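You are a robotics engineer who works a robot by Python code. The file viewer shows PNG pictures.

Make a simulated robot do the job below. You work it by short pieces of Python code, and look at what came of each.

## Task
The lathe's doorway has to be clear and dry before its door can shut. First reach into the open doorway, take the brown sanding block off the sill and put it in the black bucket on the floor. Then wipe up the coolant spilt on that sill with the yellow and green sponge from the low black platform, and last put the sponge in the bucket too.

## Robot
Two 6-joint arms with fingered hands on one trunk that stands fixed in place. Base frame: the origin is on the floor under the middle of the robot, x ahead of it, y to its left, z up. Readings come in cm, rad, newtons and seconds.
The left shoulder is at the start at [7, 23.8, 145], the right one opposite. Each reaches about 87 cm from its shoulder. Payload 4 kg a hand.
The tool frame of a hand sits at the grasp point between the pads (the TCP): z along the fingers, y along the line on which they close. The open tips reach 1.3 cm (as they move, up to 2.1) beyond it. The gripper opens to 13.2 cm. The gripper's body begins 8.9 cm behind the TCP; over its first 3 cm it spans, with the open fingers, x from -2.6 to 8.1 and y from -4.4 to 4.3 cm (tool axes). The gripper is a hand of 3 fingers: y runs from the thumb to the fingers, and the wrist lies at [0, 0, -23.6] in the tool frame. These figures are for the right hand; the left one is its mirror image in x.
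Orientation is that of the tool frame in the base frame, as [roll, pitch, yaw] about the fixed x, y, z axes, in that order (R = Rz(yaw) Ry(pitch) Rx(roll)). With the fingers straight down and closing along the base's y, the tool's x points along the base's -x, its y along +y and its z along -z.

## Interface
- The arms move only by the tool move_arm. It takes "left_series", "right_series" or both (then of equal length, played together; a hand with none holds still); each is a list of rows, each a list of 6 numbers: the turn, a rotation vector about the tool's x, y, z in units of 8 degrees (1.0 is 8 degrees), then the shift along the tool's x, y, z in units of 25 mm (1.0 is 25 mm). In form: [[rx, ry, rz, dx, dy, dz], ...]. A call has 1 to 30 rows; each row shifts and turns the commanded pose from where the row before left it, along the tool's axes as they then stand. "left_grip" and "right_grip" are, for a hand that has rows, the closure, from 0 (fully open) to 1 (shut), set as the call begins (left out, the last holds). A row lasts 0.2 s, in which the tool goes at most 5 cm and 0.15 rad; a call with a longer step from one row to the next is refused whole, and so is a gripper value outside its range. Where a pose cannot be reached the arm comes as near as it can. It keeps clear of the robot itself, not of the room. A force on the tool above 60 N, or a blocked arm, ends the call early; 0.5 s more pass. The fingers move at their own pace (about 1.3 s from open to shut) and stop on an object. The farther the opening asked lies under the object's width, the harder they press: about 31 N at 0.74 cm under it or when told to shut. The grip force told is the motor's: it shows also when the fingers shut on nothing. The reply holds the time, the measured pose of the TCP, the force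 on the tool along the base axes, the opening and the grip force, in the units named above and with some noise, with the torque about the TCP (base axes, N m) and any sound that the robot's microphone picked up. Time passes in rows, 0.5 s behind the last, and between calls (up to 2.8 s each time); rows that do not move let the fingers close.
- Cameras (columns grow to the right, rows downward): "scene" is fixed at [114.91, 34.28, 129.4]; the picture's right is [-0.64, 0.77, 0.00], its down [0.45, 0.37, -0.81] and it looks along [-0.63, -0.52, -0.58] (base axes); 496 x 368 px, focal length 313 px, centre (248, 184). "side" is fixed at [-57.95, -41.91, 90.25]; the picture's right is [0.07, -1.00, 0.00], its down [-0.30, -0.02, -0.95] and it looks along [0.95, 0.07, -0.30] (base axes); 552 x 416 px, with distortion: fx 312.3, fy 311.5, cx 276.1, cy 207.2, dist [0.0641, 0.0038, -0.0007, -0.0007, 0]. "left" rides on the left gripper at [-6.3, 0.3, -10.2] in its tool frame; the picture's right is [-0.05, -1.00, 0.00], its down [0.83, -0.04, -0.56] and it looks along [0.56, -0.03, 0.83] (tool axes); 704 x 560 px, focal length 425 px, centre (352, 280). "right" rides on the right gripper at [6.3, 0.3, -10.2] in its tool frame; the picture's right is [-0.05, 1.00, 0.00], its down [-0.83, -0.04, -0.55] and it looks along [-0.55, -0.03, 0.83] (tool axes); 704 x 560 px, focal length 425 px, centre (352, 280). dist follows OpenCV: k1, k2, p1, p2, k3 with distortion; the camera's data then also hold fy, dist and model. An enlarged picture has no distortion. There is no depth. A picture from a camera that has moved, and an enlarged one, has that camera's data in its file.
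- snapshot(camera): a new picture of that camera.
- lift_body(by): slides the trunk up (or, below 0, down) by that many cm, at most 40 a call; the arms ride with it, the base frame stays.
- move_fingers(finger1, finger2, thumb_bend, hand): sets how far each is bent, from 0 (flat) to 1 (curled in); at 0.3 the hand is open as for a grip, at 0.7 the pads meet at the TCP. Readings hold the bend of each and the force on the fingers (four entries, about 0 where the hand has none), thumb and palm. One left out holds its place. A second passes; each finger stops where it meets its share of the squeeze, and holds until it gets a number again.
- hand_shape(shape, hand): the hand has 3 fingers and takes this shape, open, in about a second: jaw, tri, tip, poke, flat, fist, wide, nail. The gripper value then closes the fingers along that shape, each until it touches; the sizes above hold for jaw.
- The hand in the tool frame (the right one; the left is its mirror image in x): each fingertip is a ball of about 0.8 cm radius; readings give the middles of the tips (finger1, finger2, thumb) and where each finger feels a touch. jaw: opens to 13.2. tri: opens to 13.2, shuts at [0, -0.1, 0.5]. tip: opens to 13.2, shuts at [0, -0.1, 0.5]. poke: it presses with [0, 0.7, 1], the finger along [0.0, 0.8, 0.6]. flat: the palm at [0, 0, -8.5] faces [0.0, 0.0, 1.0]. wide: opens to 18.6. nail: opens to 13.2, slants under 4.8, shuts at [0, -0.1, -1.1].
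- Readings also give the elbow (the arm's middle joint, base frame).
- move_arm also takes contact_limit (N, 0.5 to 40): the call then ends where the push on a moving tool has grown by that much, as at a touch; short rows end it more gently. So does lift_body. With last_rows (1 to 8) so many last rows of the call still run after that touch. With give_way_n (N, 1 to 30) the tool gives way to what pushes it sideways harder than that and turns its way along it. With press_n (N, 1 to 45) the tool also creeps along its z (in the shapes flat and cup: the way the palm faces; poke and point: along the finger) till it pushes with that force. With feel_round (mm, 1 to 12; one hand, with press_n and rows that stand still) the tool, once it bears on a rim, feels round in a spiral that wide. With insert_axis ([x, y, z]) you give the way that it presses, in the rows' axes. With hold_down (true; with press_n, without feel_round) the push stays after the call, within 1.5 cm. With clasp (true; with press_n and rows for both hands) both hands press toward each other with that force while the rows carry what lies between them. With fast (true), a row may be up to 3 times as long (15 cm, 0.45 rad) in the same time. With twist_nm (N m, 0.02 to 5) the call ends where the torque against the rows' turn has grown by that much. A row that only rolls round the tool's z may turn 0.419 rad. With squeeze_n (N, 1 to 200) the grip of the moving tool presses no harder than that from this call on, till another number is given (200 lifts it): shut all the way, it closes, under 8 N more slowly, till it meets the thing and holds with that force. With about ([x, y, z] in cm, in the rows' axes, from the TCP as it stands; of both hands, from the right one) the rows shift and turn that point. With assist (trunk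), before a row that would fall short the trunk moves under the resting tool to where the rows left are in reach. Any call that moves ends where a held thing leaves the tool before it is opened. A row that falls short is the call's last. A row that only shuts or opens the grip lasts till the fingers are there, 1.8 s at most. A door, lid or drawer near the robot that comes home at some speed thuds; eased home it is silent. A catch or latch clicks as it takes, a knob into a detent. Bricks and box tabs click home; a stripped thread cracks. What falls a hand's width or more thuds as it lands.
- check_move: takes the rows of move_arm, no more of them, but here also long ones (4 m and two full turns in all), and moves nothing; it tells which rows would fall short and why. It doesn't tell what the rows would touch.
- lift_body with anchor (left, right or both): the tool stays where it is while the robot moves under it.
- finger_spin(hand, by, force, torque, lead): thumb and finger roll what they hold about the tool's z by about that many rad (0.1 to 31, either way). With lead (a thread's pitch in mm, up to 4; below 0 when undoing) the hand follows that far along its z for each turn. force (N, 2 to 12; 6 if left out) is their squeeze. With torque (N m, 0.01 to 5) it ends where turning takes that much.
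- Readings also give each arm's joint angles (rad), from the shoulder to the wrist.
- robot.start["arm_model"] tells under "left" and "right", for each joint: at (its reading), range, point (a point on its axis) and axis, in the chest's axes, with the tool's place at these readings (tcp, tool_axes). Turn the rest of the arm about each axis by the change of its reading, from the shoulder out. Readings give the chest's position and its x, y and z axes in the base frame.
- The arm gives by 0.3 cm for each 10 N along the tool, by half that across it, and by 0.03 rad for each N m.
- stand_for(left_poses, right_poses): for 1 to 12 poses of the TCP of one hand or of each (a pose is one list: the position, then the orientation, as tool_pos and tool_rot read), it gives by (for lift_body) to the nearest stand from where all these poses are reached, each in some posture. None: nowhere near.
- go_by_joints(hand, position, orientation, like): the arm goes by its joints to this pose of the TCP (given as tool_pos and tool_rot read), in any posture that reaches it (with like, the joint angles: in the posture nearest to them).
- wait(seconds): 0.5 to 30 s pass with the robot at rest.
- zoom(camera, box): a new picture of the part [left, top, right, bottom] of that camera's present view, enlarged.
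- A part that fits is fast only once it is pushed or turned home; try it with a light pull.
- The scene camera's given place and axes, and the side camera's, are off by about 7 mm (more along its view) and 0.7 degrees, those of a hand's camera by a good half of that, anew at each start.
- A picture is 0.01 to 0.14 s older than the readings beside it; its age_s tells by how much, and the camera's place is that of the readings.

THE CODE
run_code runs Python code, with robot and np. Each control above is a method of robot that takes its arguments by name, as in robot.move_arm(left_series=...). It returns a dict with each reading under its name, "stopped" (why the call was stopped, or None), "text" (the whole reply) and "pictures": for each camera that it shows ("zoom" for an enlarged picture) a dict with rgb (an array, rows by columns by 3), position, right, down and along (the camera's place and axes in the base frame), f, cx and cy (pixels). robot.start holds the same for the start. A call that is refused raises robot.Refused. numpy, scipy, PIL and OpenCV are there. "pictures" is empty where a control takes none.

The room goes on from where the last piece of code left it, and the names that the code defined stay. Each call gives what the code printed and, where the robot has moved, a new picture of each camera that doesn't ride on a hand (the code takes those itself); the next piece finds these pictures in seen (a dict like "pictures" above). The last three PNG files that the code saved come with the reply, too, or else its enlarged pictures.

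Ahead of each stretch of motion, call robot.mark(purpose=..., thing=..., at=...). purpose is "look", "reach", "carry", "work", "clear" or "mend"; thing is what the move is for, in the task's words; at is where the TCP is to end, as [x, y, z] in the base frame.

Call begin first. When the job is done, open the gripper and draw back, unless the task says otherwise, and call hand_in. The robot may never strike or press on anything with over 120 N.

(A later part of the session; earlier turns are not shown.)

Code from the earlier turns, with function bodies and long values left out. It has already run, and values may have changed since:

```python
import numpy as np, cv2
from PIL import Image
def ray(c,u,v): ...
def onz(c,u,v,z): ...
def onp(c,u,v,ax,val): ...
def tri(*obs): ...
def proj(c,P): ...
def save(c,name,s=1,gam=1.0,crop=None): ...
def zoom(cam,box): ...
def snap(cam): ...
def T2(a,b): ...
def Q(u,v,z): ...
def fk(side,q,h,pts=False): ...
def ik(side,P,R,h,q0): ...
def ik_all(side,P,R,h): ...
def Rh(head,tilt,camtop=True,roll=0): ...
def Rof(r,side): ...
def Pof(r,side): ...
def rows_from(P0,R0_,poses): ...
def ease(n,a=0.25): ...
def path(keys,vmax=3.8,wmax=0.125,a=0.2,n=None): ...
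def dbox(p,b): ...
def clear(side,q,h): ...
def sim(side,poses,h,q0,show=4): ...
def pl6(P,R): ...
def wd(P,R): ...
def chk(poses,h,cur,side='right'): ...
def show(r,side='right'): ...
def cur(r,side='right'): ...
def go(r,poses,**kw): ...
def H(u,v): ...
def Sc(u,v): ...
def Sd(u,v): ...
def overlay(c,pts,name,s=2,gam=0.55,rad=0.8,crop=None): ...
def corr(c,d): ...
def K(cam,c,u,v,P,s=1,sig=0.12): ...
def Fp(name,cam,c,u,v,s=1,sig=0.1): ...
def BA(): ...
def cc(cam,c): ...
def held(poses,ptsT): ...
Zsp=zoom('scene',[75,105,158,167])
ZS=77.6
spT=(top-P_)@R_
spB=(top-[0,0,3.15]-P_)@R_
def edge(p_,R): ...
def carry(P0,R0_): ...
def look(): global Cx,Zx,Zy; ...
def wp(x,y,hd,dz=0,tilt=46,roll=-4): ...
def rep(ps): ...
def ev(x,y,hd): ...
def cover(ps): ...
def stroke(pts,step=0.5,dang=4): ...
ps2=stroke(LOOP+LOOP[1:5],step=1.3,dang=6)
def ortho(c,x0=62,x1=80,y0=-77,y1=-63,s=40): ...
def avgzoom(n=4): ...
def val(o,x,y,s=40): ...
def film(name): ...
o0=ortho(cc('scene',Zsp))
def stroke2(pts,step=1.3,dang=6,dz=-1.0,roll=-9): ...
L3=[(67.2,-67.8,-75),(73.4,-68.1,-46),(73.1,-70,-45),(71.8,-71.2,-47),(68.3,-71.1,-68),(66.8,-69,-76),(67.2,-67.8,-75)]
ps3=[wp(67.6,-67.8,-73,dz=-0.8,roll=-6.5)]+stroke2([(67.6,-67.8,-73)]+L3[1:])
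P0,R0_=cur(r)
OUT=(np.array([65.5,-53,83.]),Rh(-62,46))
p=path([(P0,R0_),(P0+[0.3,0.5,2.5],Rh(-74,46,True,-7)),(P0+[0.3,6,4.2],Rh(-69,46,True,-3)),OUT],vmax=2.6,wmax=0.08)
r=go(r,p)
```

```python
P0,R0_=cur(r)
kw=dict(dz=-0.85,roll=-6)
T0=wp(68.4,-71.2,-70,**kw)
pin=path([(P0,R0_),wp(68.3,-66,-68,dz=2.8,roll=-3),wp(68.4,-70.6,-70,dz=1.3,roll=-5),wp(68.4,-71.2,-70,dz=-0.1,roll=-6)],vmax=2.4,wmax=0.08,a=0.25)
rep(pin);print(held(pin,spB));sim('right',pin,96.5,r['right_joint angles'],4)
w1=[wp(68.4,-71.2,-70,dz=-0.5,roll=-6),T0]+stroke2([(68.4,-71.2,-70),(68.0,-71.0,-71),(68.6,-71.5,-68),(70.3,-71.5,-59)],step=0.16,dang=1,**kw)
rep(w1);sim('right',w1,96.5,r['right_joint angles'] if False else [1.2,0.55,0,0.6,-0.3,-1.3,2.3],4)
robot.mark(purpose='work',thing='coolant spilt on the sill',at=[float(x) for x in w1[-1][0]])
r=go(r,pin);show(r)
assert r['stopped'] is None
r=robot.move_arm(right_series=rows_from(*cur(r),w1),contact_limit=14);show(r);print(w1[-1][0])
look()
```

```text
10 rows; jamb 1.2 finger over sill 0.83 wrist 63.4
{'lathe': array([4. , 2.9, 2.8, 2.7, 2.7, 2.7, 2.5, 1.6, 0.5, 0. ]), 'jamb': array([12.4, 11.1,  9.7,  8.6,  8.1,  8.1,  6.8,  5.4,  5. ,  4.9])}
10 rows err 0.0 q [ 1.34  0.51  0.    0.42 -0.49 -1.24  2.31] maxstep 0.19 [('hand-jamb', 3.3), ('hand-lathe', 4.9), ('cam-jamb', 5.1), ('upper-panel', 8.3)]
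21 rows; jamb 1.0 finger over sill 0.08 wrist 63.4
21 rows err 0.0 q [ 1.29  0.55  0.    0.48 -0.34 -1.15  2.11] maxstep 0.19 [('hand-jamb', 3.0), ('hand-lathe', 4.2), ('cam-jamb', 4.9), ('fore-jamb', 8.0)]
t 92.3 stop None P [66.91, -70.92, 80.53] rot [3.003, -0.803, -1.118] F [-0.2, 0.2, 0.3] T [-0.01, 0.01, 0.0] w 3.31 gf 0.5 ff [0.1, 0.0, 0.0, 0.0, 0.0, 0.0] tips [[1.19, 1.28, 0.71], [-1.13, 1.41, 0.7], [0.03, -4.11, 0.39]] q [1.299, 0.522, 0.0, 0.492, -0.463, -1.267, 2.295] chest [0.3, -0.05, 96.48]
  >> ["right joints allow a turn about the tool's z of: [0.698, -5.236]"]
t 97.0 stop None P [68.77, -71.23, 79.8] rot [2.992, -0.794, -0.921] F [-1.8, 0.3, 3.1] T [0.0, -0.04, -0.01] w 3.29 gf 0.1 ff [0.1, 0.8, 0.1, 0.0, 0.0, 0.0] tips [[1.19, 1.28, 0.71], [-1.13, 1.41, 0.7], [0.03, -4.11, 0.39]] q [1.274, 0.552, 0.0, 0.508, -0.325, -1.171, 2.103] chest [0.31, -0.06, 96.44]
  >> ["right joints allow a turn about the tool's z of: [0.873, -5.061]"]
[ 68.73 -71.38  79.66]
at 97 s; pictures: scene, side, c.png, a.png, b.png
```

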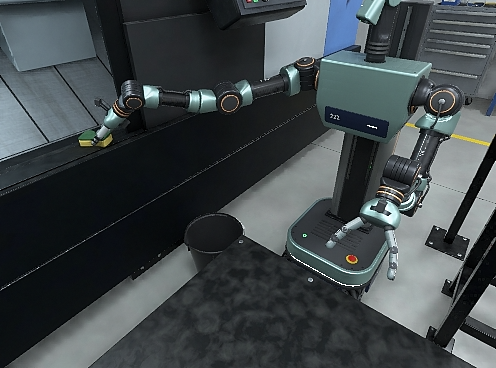

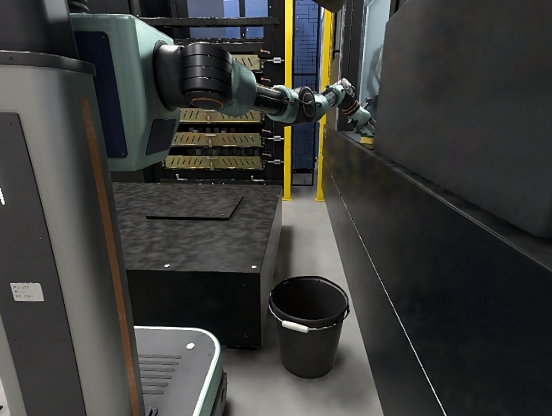

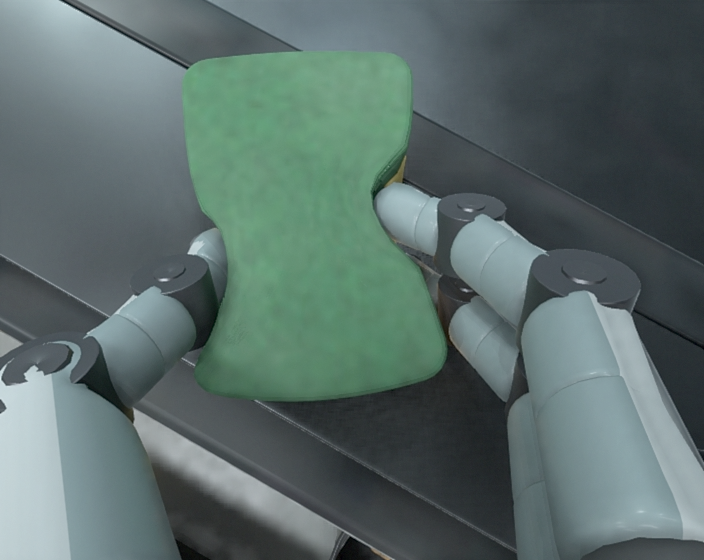

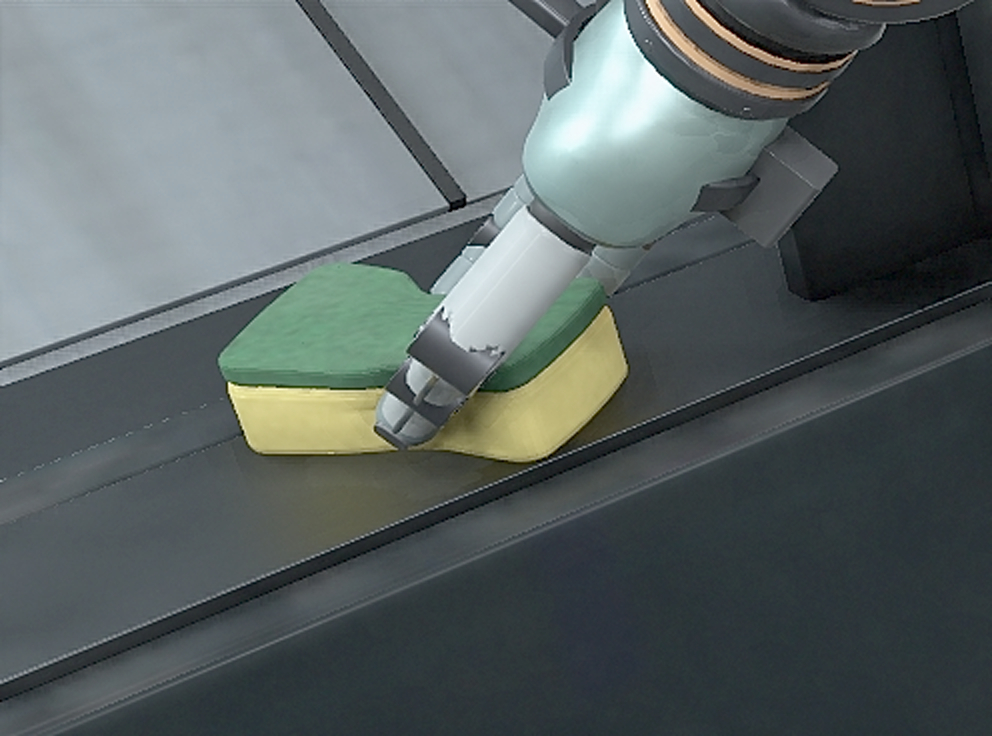

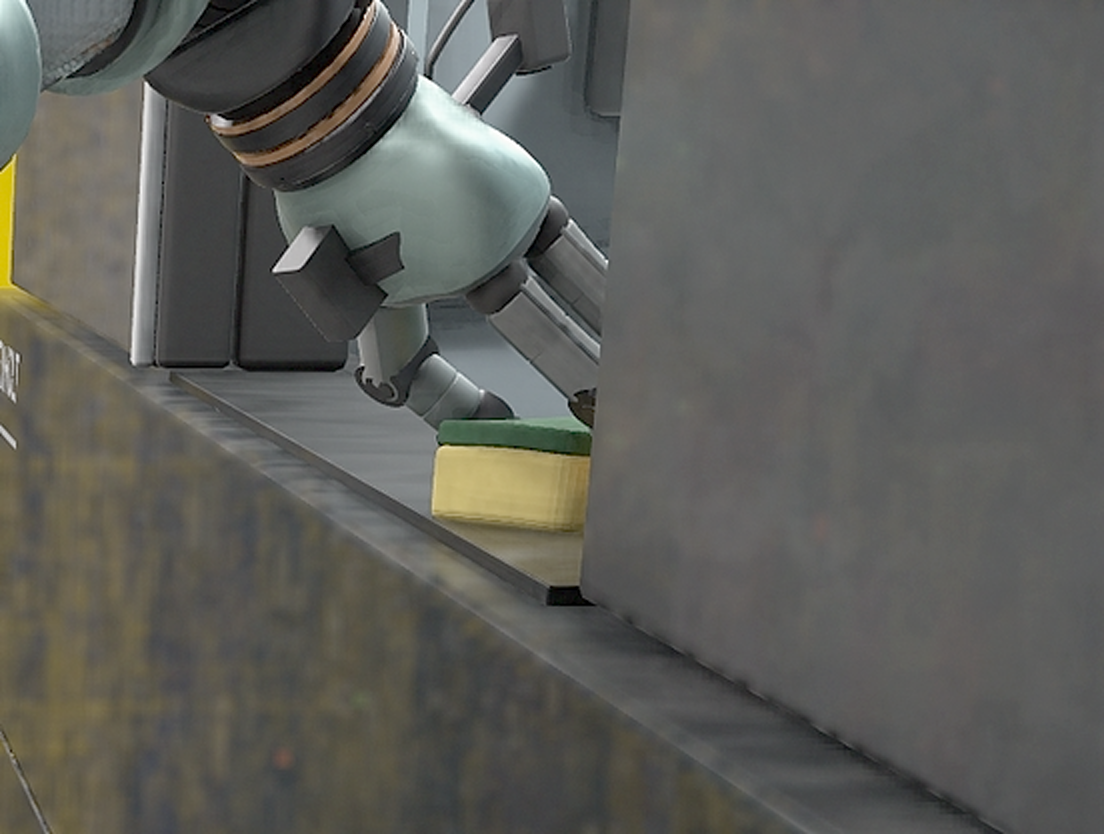

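```python
w2=stroke2([(70.3,-71.5,-59),(72.2,-70.8,-50),(73.2,-69.7,-46),(73.2,-68.5,-48)],step=0.18,dang=1.2,**kw)
rep(w2);assert len(w2)<=30
robot.mark(purpose='work',thing='coolant spilt on the sill',at=[float(x) for x in w2[-1][0]])
r=robot.move_arm(right_series=rows_from(*w1[-1],w2),contact_limit=14);show(r);print(w2[-1][0])
look();save(zoom('right',[330,180,600,470]),'b.png',1,0.8)
```

```text
28 rows; jamb 2.9 finger over sill 0.08 wrist 63.3
t 103.1 stop None P [71.74, -68.47, 79.78] rot [2.988, -0.799, -0.73] F [-0.2, -1.7, 2.7] T [-0.03, -0.03, 0.01] w 3.29 gf 1.0 ff [0.0, 0.9, 0.0, 0.1, 0.1, 0.0] tips [[1.19, 1.28, 0.71], [-1.13, 1.41, 0.7], [0.03, -4.11, 0.39]] q [1.222, 0.543, 0.0, 0.6, -0.19, -1.14, 1.932] chest [0.34, -0.07, 96.44]
  >> ["right joints allow a turn about the tool's z of: [1.047, -4.887]"]
[ 71.64 -68.68  79.66]
at 103 s; pictures: scene, side, c.png, a.png, b.png
```

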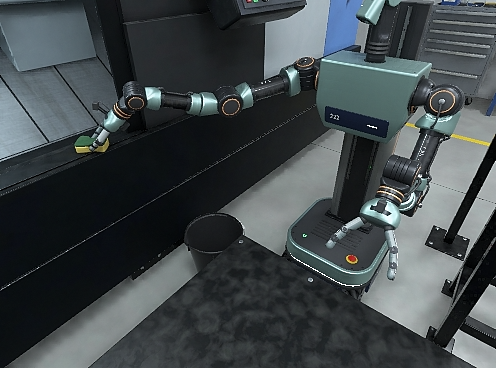

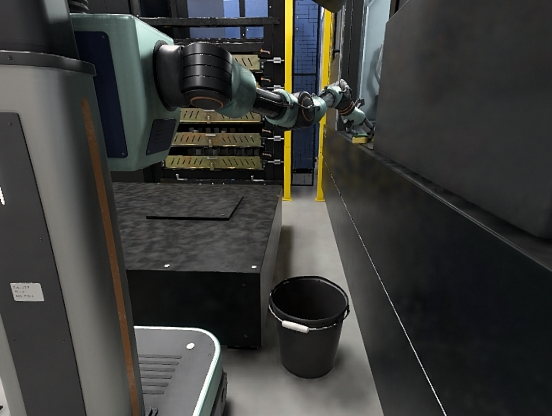

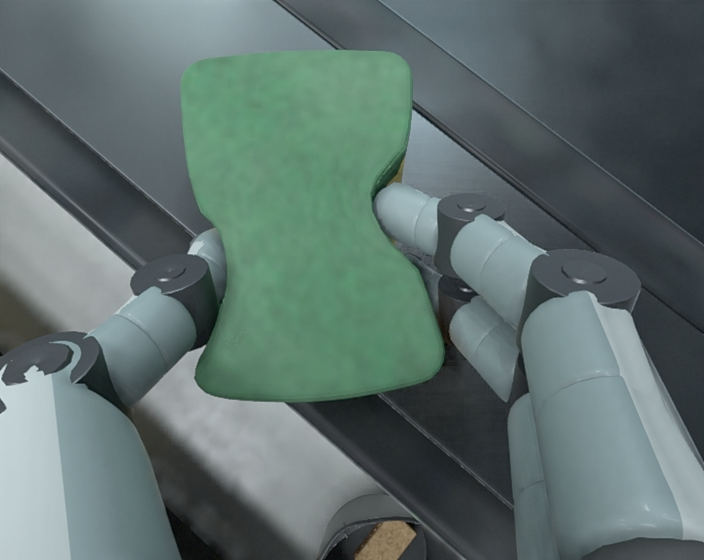

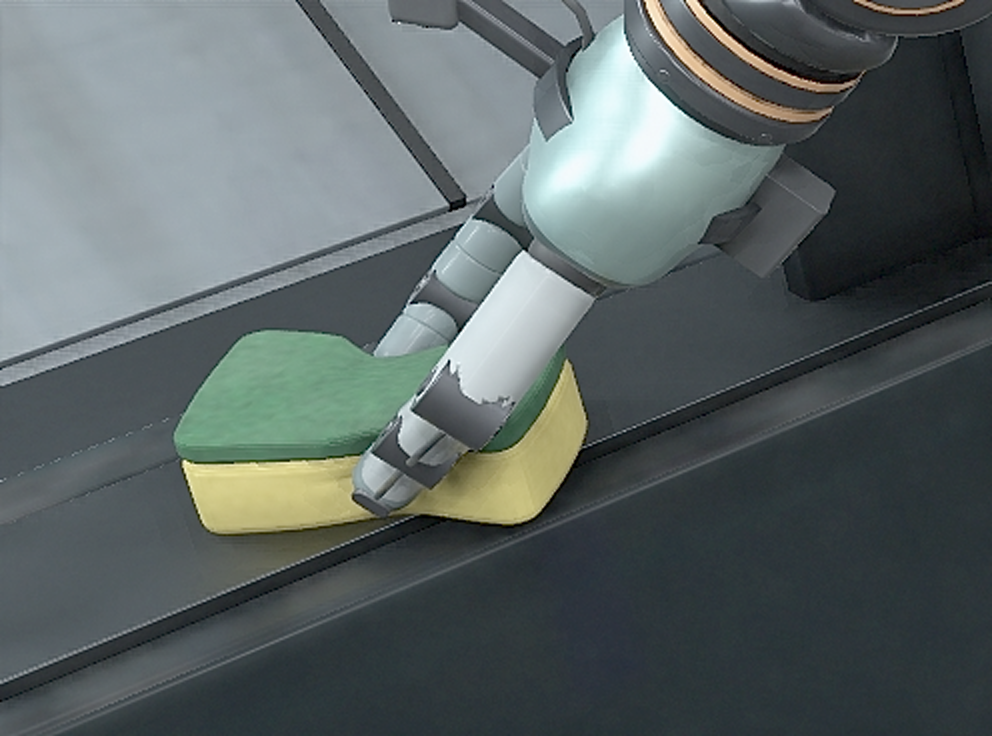

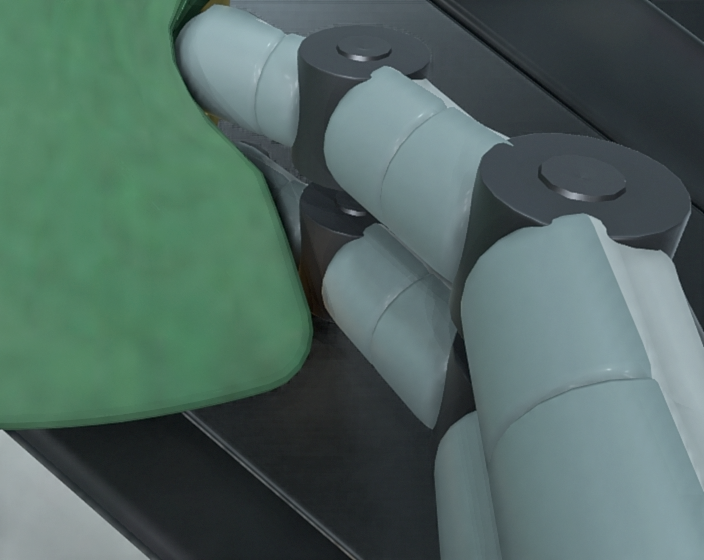

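```python
r=robot.wait(seconds=1.5)
P0,R0_=cur(r)
OUT=(np.array([64.5,-51,82.5]),Rh(-52,45))
p=path([(P0,R0_),(P0+[-0.3,0.5,2.5],Rh(-48,46,True,-5)),(P0+[-2,6,4.2],Rh(-49,46,True,-2)),OUT],vmax=2.6,wmax=0.08)
sim('right',p,96.5,r['right_joint angles'],4);print(held(p,spB));rep(p)
robot.mark(purpose='carry',thing='yellow and green sponge',at=[40.5,-46.3,9.5])
r=go(r,p);show(r)
look();o4=film('b.png')
```

```text
10 rows err 0.0 q [ 0.81  0.41  0.    1.57 -0.19 -1.78  2.16] maxstep 0.18 [('hand-lathe', 5.4), ('hand-jamb', 5.8), ('cam-jamb', 8.7), ('fore-jamb', 9.3)]
{'lathe': array([0.1, 1.9, 2.9, 3.4, 3.6, 3.6, 3.5, 4.4, 5.8, 6.5])}
10 rows; jamb 5.3 finger over sill 1.34 wrist 62.6
t 107.5 stop None P [64.28, -50.98, 82.23] rot [3.134, -0.779, -0.895] F [0.7, 0.5, -0.8] T [0.01, 0.05, 0.03] w 3.28 gf 0.6 ff [0.0, 0.0, 0.0, 0.1, 0.0, 0.0] tips [[1.19, 1.28, 0.71], [-1.13, 1.41, 0.7], [0.03, -4.11, 0.39]] q [0.799, 0.417, 0.0, 1.583, -0.183, -1.789, 2.157] chest [0.36, -0.07, 96.43]
  >> ["right joints allow a turn about the tool's z of: [0.698, -5.061]"]
-72 [42.8, 41.2, 40.3, 39.4, 39.1, 39.0, 38.0, 37.2, 36.7, 36.5, 37.5, 36.8]
-71 [42.1, 42.1, 41.9, 40.1, 38.4, 38.1, 38.1, 37.9, 37.1, 37.4, 36.7, 37.2]
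-70 [42.9, 42.0, 41.0, 38.4, 37.7, 38.2, 38.5, 38.5, 37.5, 37.8, 36.8, 36.4]
-69 [43.1, 40.6, 38.7, 37.9, 38.2, 38.7, 38.3, 37.2, 37.0, 37.1, 36.7, 36.4]
-68 [43.1, 39.4, 38.0, 37.9, 37.5, 37.3, 36.5, 35.8, 35.4, 35.3, 36.4, 36.3]
-67 [42.9, 38.8, 38.0, 38.0, 37.7, 36.2, 35.2, 35.2, 34.5, 33.5, 34.6, 36.5]
at 108 s; pictures: scene, side, c.png, a.png, b.png
```

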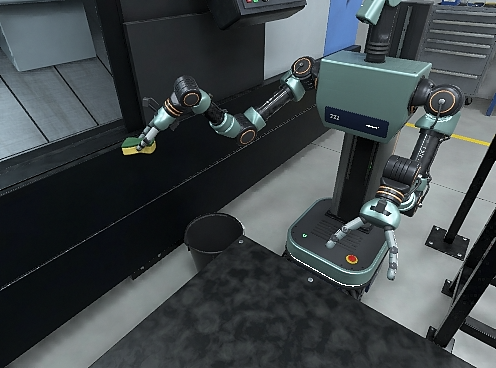

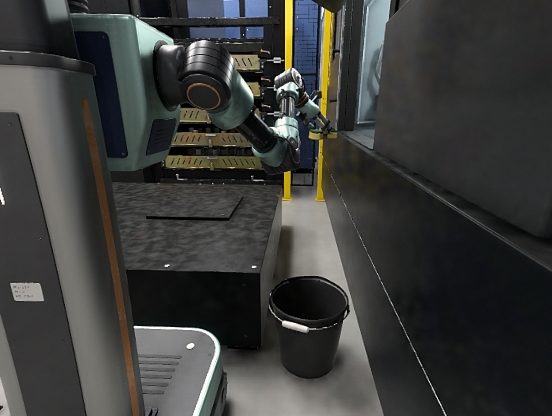

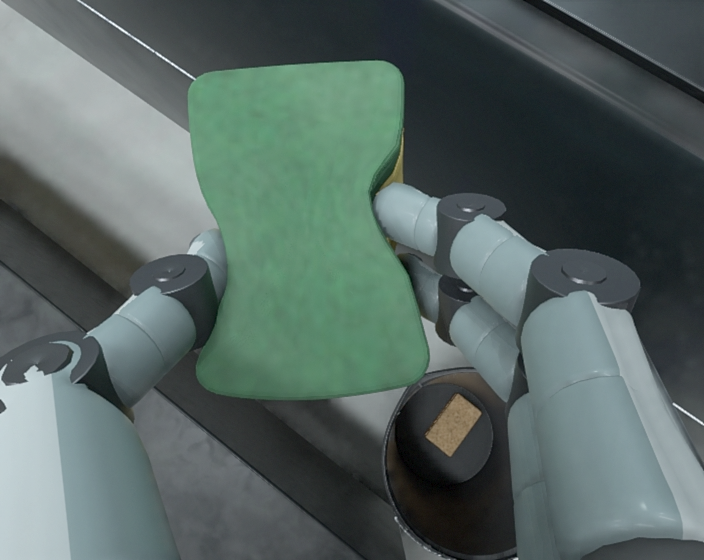

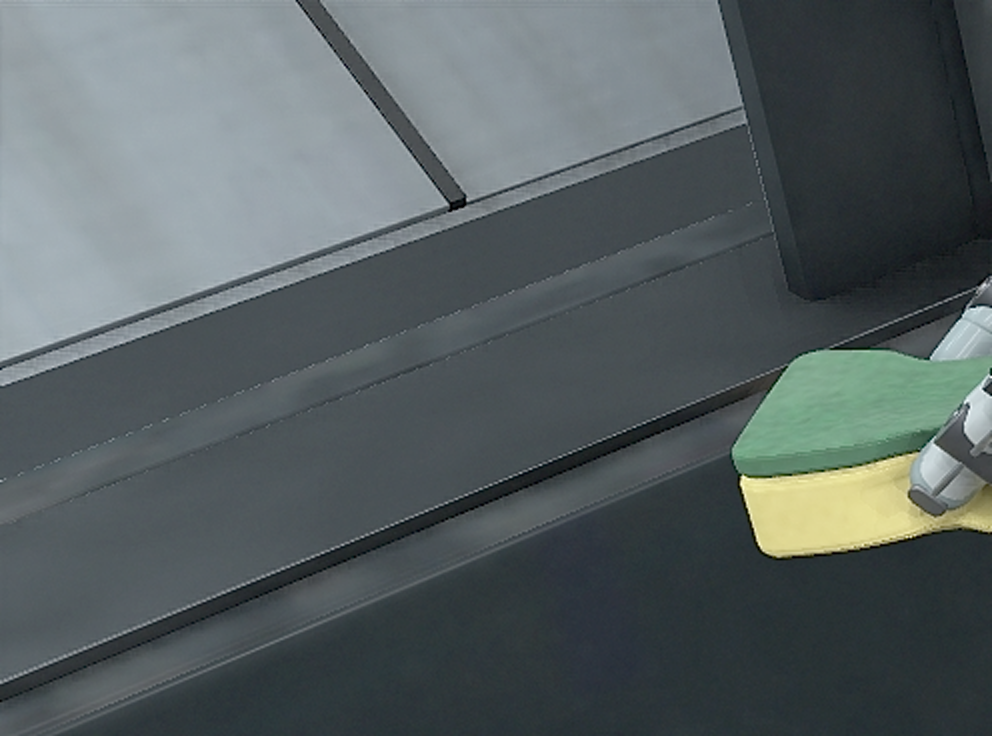

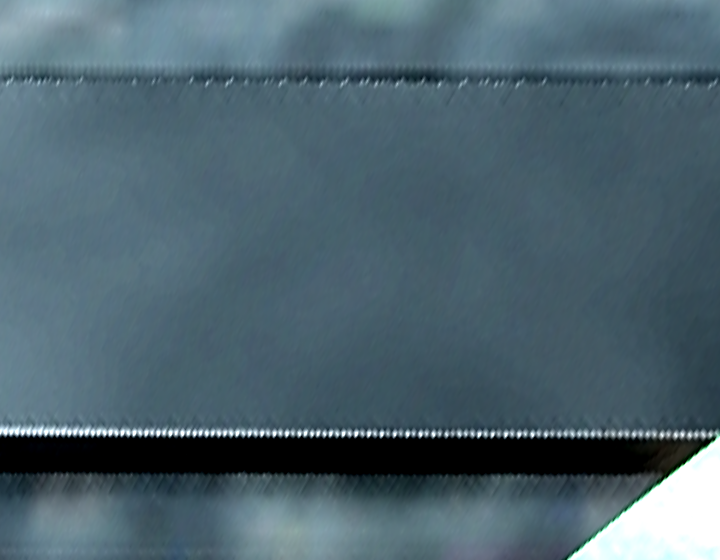

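```python
save(zoom('scene',[0,120,110,202]),'a.png',2,0.55)
P0,R0_=cur(r)
RB2=Rh(-45,3)
OB2=(np.array([40.3,-46.5,38.5]),RB2)
p=path([(P0,R0_),(np.array([61,-47.5,68.]),Rh(-48,35)),(np.array([50,-46.5,49.5]),Rh(-46,14)),OB2],vmax=3.4,wmax=0.1,a=0.2)
q=sim('right',p,96.4,r['right_joint angles'],5);print(held(p,spB))
sim('right',[(OB2[0]-[0,0,d],RB2) for d in np.linspace(0,26,10)],96.4-np.linspace(0,26,10),q,4)
sim('right',[(OB2[0]-[0,0,31],RB2)],70.4,q,4)
print('sponge rel TCP',np.vstack([spB,spT])@RB2.T)
ok=robot.check_move(right_series=rows_from(P0,R0_,p));print(ok['text'].split('\n')[0]);assert 'every row' in ok['text']
robot.mark(purpose='carry',thing='yellow and green sponge',at=[40.3,-46.5,8.5])
r=go(r,p);show(r)
C13=snap('right');save(C13,'c.png',1,0.6)
save(zoom('side',[240,190,380,380]),'b.png',2,0.6)
```

```text
18 rows err 0.0 q [-0.04  0.59  0.    1.43  0.56 -1.37  2.28] maxstep 0.07 [('cam-lathe', 9.1), ('fore-lathe', 11.4), ('hand-lathe', 11.6), ('upper-panel', 13.1), ('upper-lathe', 14.5)]
{'lathe': array([ 6.6,  7.2,  8.1,  9.1,  9.8, 10.4, 10.8, 11.2, 11.6, 11.9, 12.2, 12.5, 12.7, 12.9, 13. , 13.2, 13.3, 13.3])}
10 rows err 0.0 q [-0.04  0.59  0.    1.43  0.56 -1.37  2.28] maxstep 0.0 [('cam-bucket', 4.4), ('hand-bucket', 6.9), ('fore-bucket', 7.3), ('cam-lathe', 9.1)]
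1 rows err 0.0 q [ 0.02  0.5   0.    1.23  0.49 -1.25  2.2 ] maxstep 0.2 [('fore-bucket', 3.6), ('cam-bucket', 3.8), ('hand-bucket', 6.4), ('cam-lathe', 9.1)]
sponge rel TCP [[-0.15  6.42  0.54]
 [ 5.07  1.97 -5.78]
 [ 0.49 -2.65 -5.83]
 [-4.39  2.16  0.5 ]
 [ 1.36  4.9   2.86]
 [ 6.57  0.45 -3.47]
 [ 1.99 -4.17 -3.52]
 [-2.88  0.64  2.81]]
every row is in reach
t 111.5 stop None P [40.67, -46.47, 38.55] rot [-3.134, -0.06, -0.789] F [0.1, -0.2, 0.3] T [-0.02, -0.01, -0.03] w 3.28 gf 0.8 ff [0.0, 0.1, 0.1, 0.0, 0.1, 0.1] tips [[1.19, 1.28, 0.71], [-1.13, 1.41, 0.7], [0.03, -4.11, 0.39]] q [-0.042, 0.586, 0.0, 1.431, 0.56, -1.361, 2.288] chest [0.27, -0.09, 96.43]
  >> ["right joints allow a turn about the tool's z of: [0.698, -5.236]"]
at 111 s; pictures: scene, side, a.png, c.png, b.png
```

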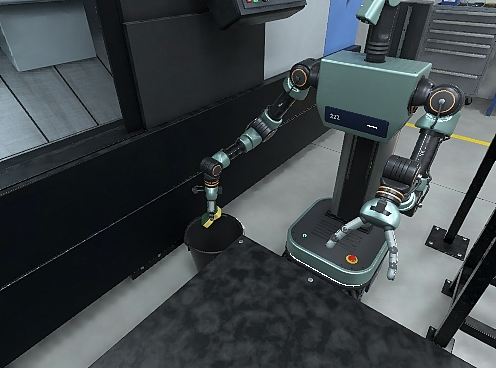

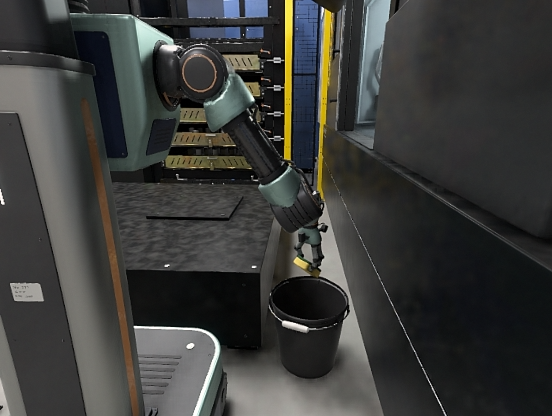

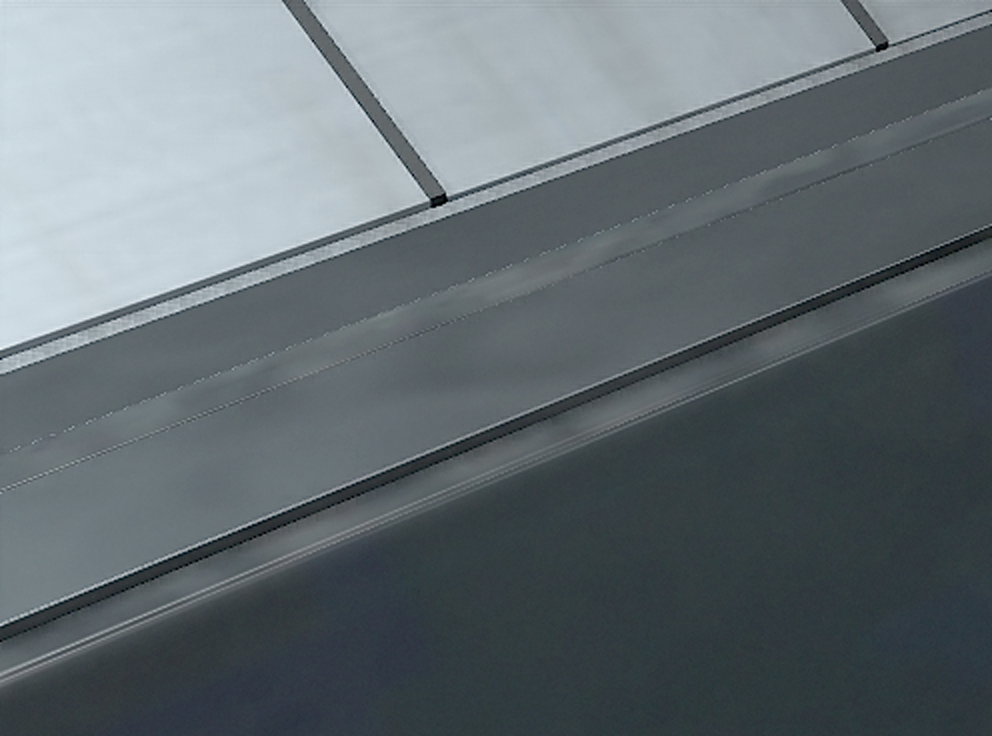

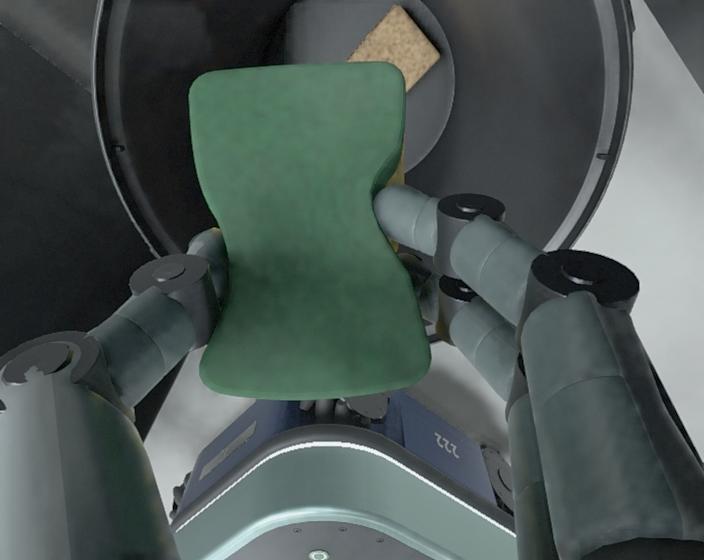

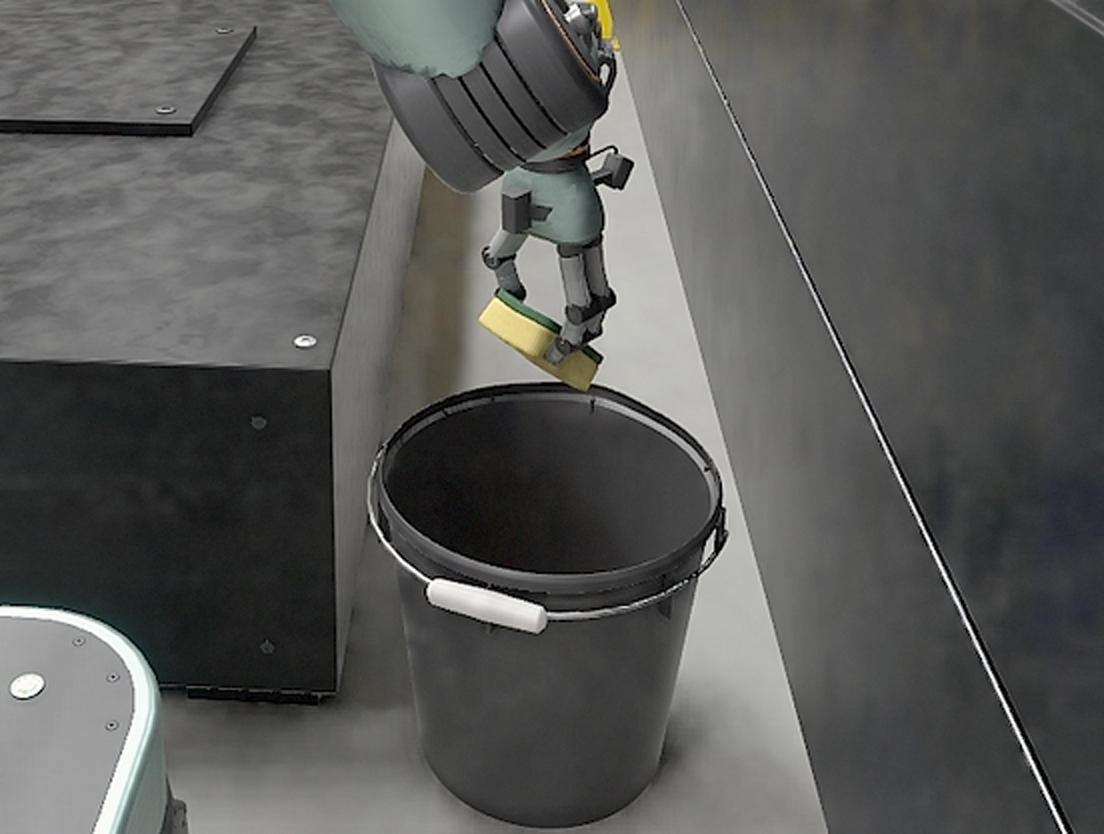

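```python
r=robot.lift_body(by=-26);show(r)
assert r['stopped'] is None
P_,R_=cur(r)
r=go(r,[(P_+(np.array([40.4,-46.5,8.5])-P_)*t,R_) for t in np.linspace(1/8,1,8)],contact_limit=3);show(r)
C14=snap('right');save(C14,'c.png',1,0.6)
```

```text
t 115.2 stop None P [40.59, -46.43, 12.64] rot [-3.135, -0.055, -0.789] F [-0.4, 0.2, -0.6] T [-0.01, 0.0, -0.03] w 3.28 gf 0.5 ff [0.1, 0.1, 0.0, 0.0, 0.0, 0.0] tips [[1.19, 1.28, 0.71], [-1.13, 1.41, 0.7], [0.03, -4.11, 0.39]] q [-0.035, 0.579, 0.0, 1.417, 0.555, -1.36, 2.281] chest [0.24, 0.02, 70.79]
t 118.0 stop None P [40.47, -46.43, 8.4] rot [-3.135, -0.057, -0.789] F [-0.3, 0.3, -0.4] T [-0.04, -0.05, -0.02] w 3.31 gf 0.5 ff [0.0, 0.0, 0.0, 0.1, 0.0, 0.0] tips [[1.19, 1.21, 0.7], [-1.13, 1.41, 0.7], [0.03, -4.11, 0.39]] q [0.009, 0.511, 0.0, 1.251, 0.503, -1.251, 2.21] chest [0.24, 0.02, 70.78]
  >> ["right joints allow a turn about the tool's z of: [0.698, -5.061]"]
at 118 s; pictures: scene, side, c.png
```

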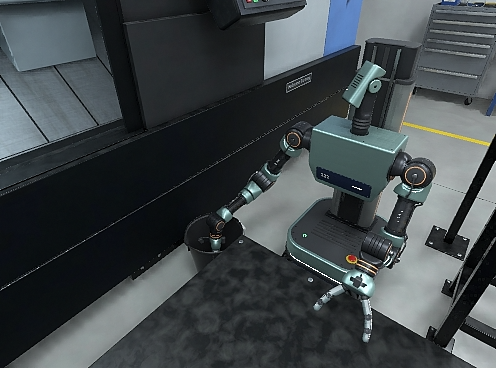

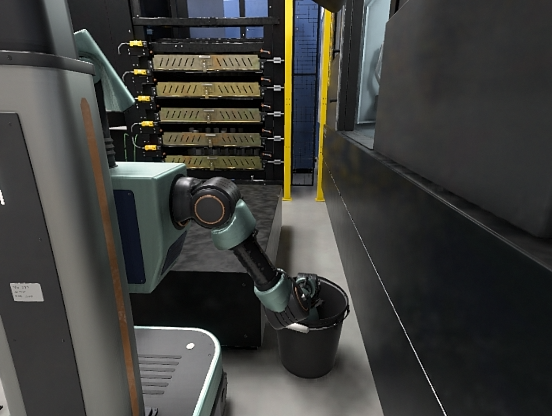

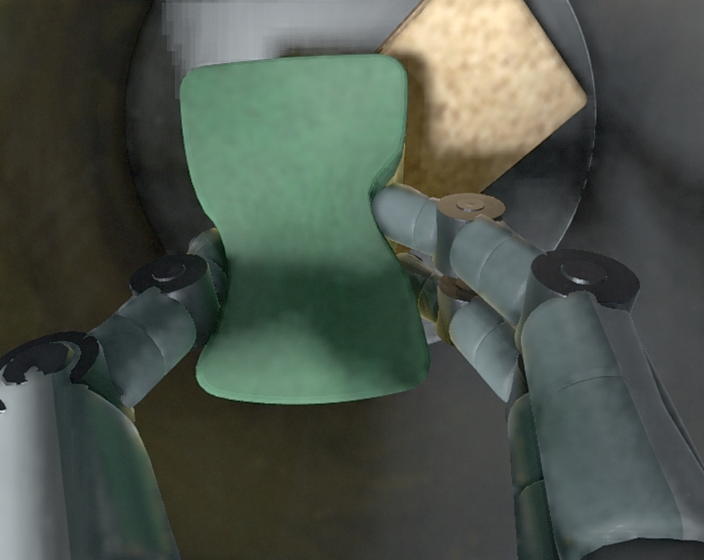

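```python
robot.mark(purpose='clear',thing='yellow and green sponge',at=[40.5,-46.4,48.4])
r=robot.move_arm(right_series=[[0]*6],right_grip=0.0);show(r)
C15=snap('right');save(C15,'c.png',1,0.6)
```

```text
t 119.3 stop None P [40.46, -46.43, 8.36] rot [-3.135, -0.055, -0.789] F [-0.6, -0.4, -0.9] T [0.02, -0.04, 0.03] w 13.1 gf 0.1 ff [0.1, 0.0, 0.1, 0.0, 0.0, 0.0] tips [[1.21, 7.38, 0.49], [-1.16, 7.36, 0.59], [0.06, -7.48, 0.44]] q [0.01, 0.51, 0.0, 1.25, 0.501, -1.251, 2.208] chest [0.24, 0.02, 70.78]
  >> ["right joints allow a turn about the tool's z of: [0.698, -5.061]"]
at 119 s; pictures: scene, side, c.png
```

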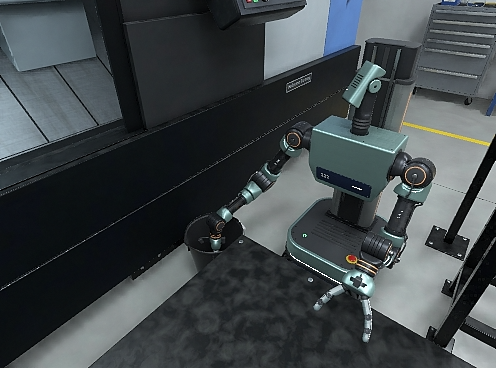

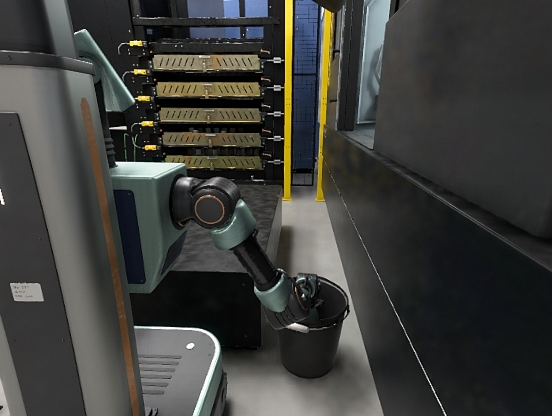

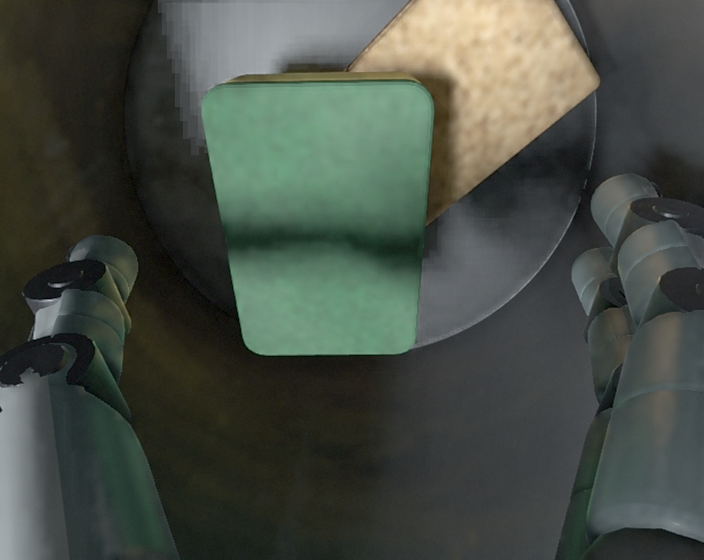

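```python
print(sorted(clear('right',r['right_joint angles'],70.8+35).items(),key=lambda x:x[1])[:3])
robot.mark(purpose='clear',thing='yellow and green sponge',at=[40.5,-46.4,43.4])
r=robot.lift_body(by=35);show(r)
save(snap('right'),'c.png',1,0.6)
save(zoom('scene',[40,95,170,191]),'a.png',2,0.55)
Ze=zoom('side',[240,190,380,380]);save(Ze,'b.png',2,0.6)
```

```text
[('upper-panel', np.float64(8.347874746662718)), ('cam-lathe', np.float64(9.13502163545738)), ('fore-lathe', np.float64(11.367442909472622))]
t 124.0 stop None P [40.46, -46.43, 43.31] rot [-3.135, -0.055, -0.789] F [0.1, 0.6, -0.4] T [0.03, 0.04, 0.0] w 13.12 gf 0.0 ff [0.1, 0.0, 0.0, 0.0, 0.1, 0.0] tips [[1.21, 7.38, 0.49], [-1.16, 7.36, 0.59], [0.06, -7.48, 0.44]] q [0.003, 0.515, 0.0, 1.267, 0.504, -1.26, 2.215] chest [0.21, -0.15, 105.41]
at 124 s; pictures: scene, side, c.png, a.png, b.png
```

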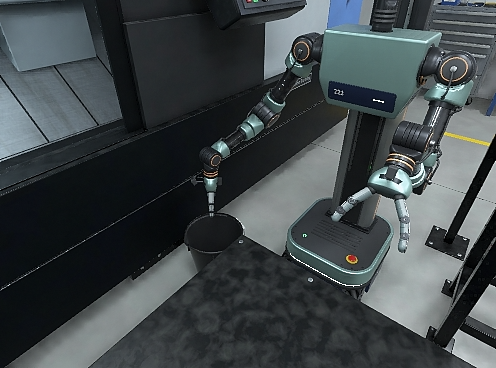

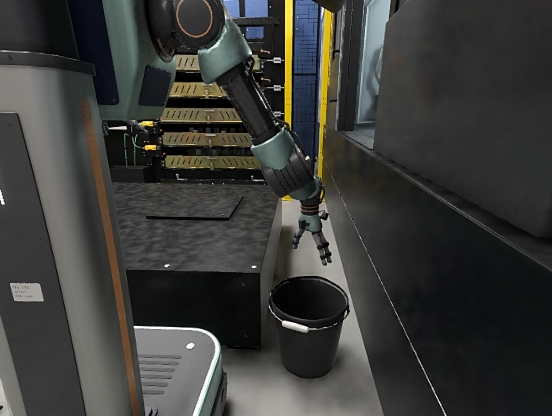

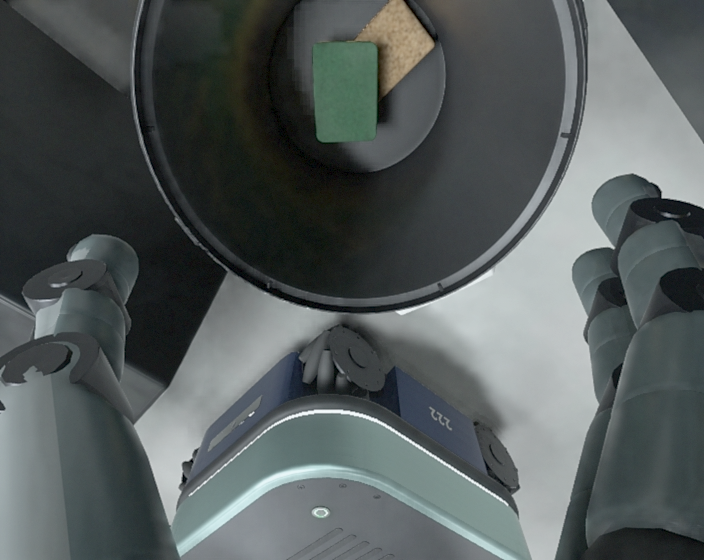

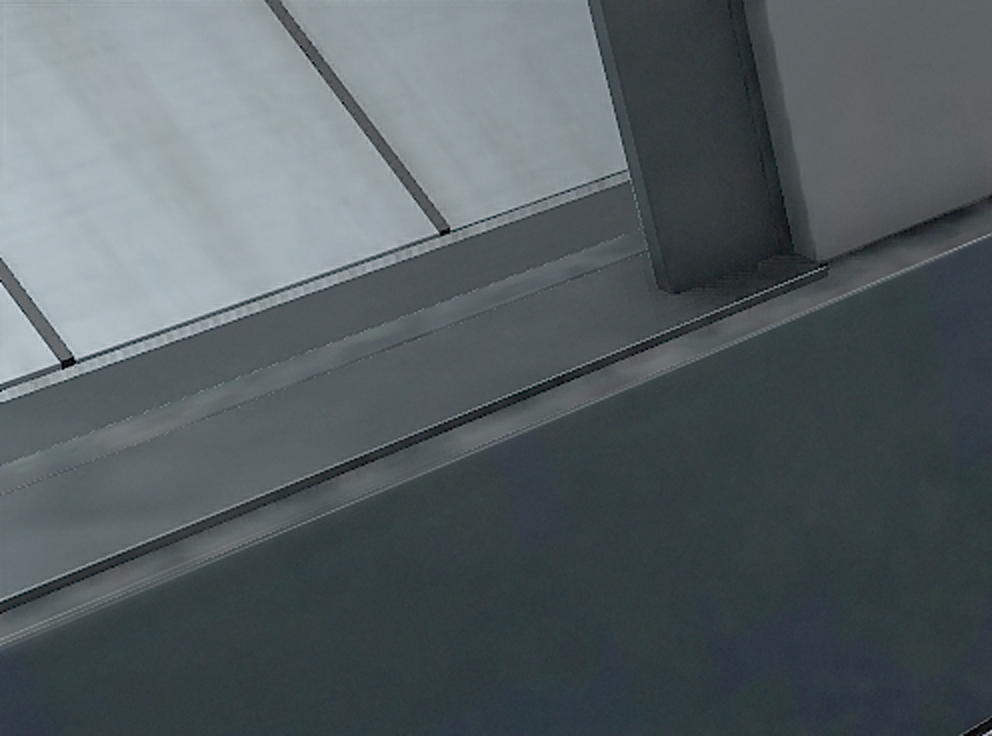

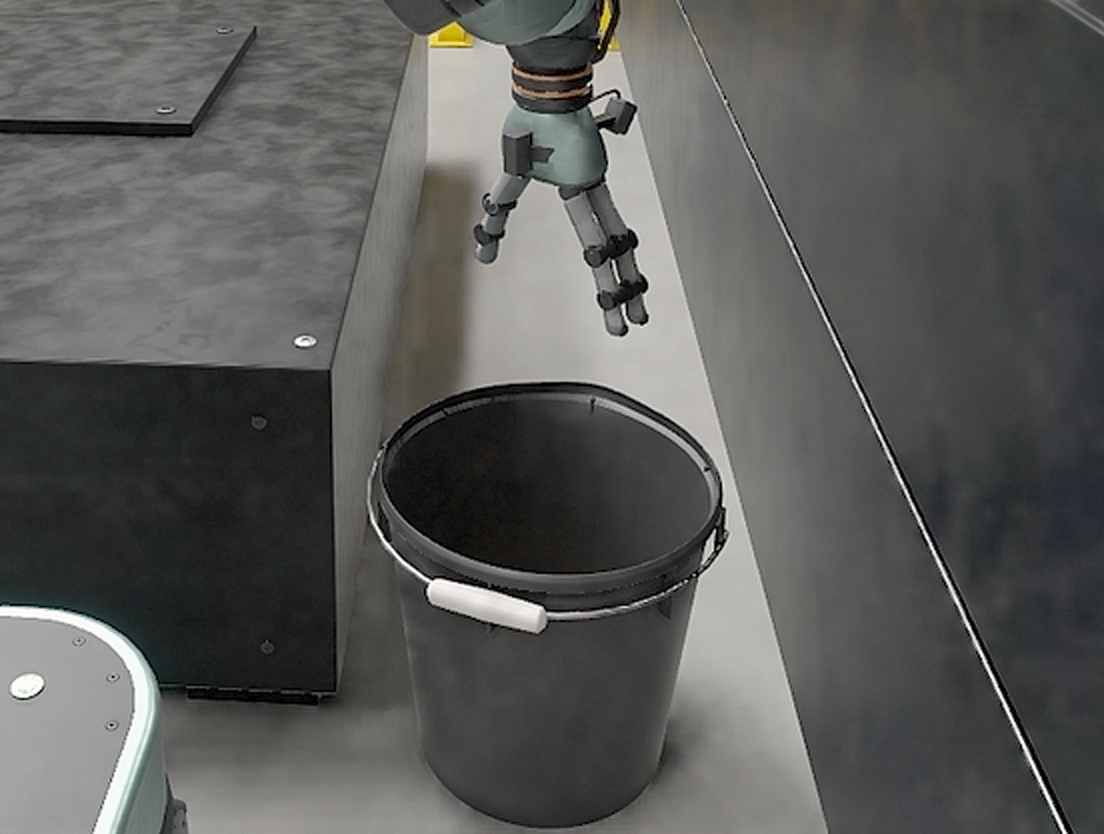

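Request:
hand_in()

```text
Handed in.
```

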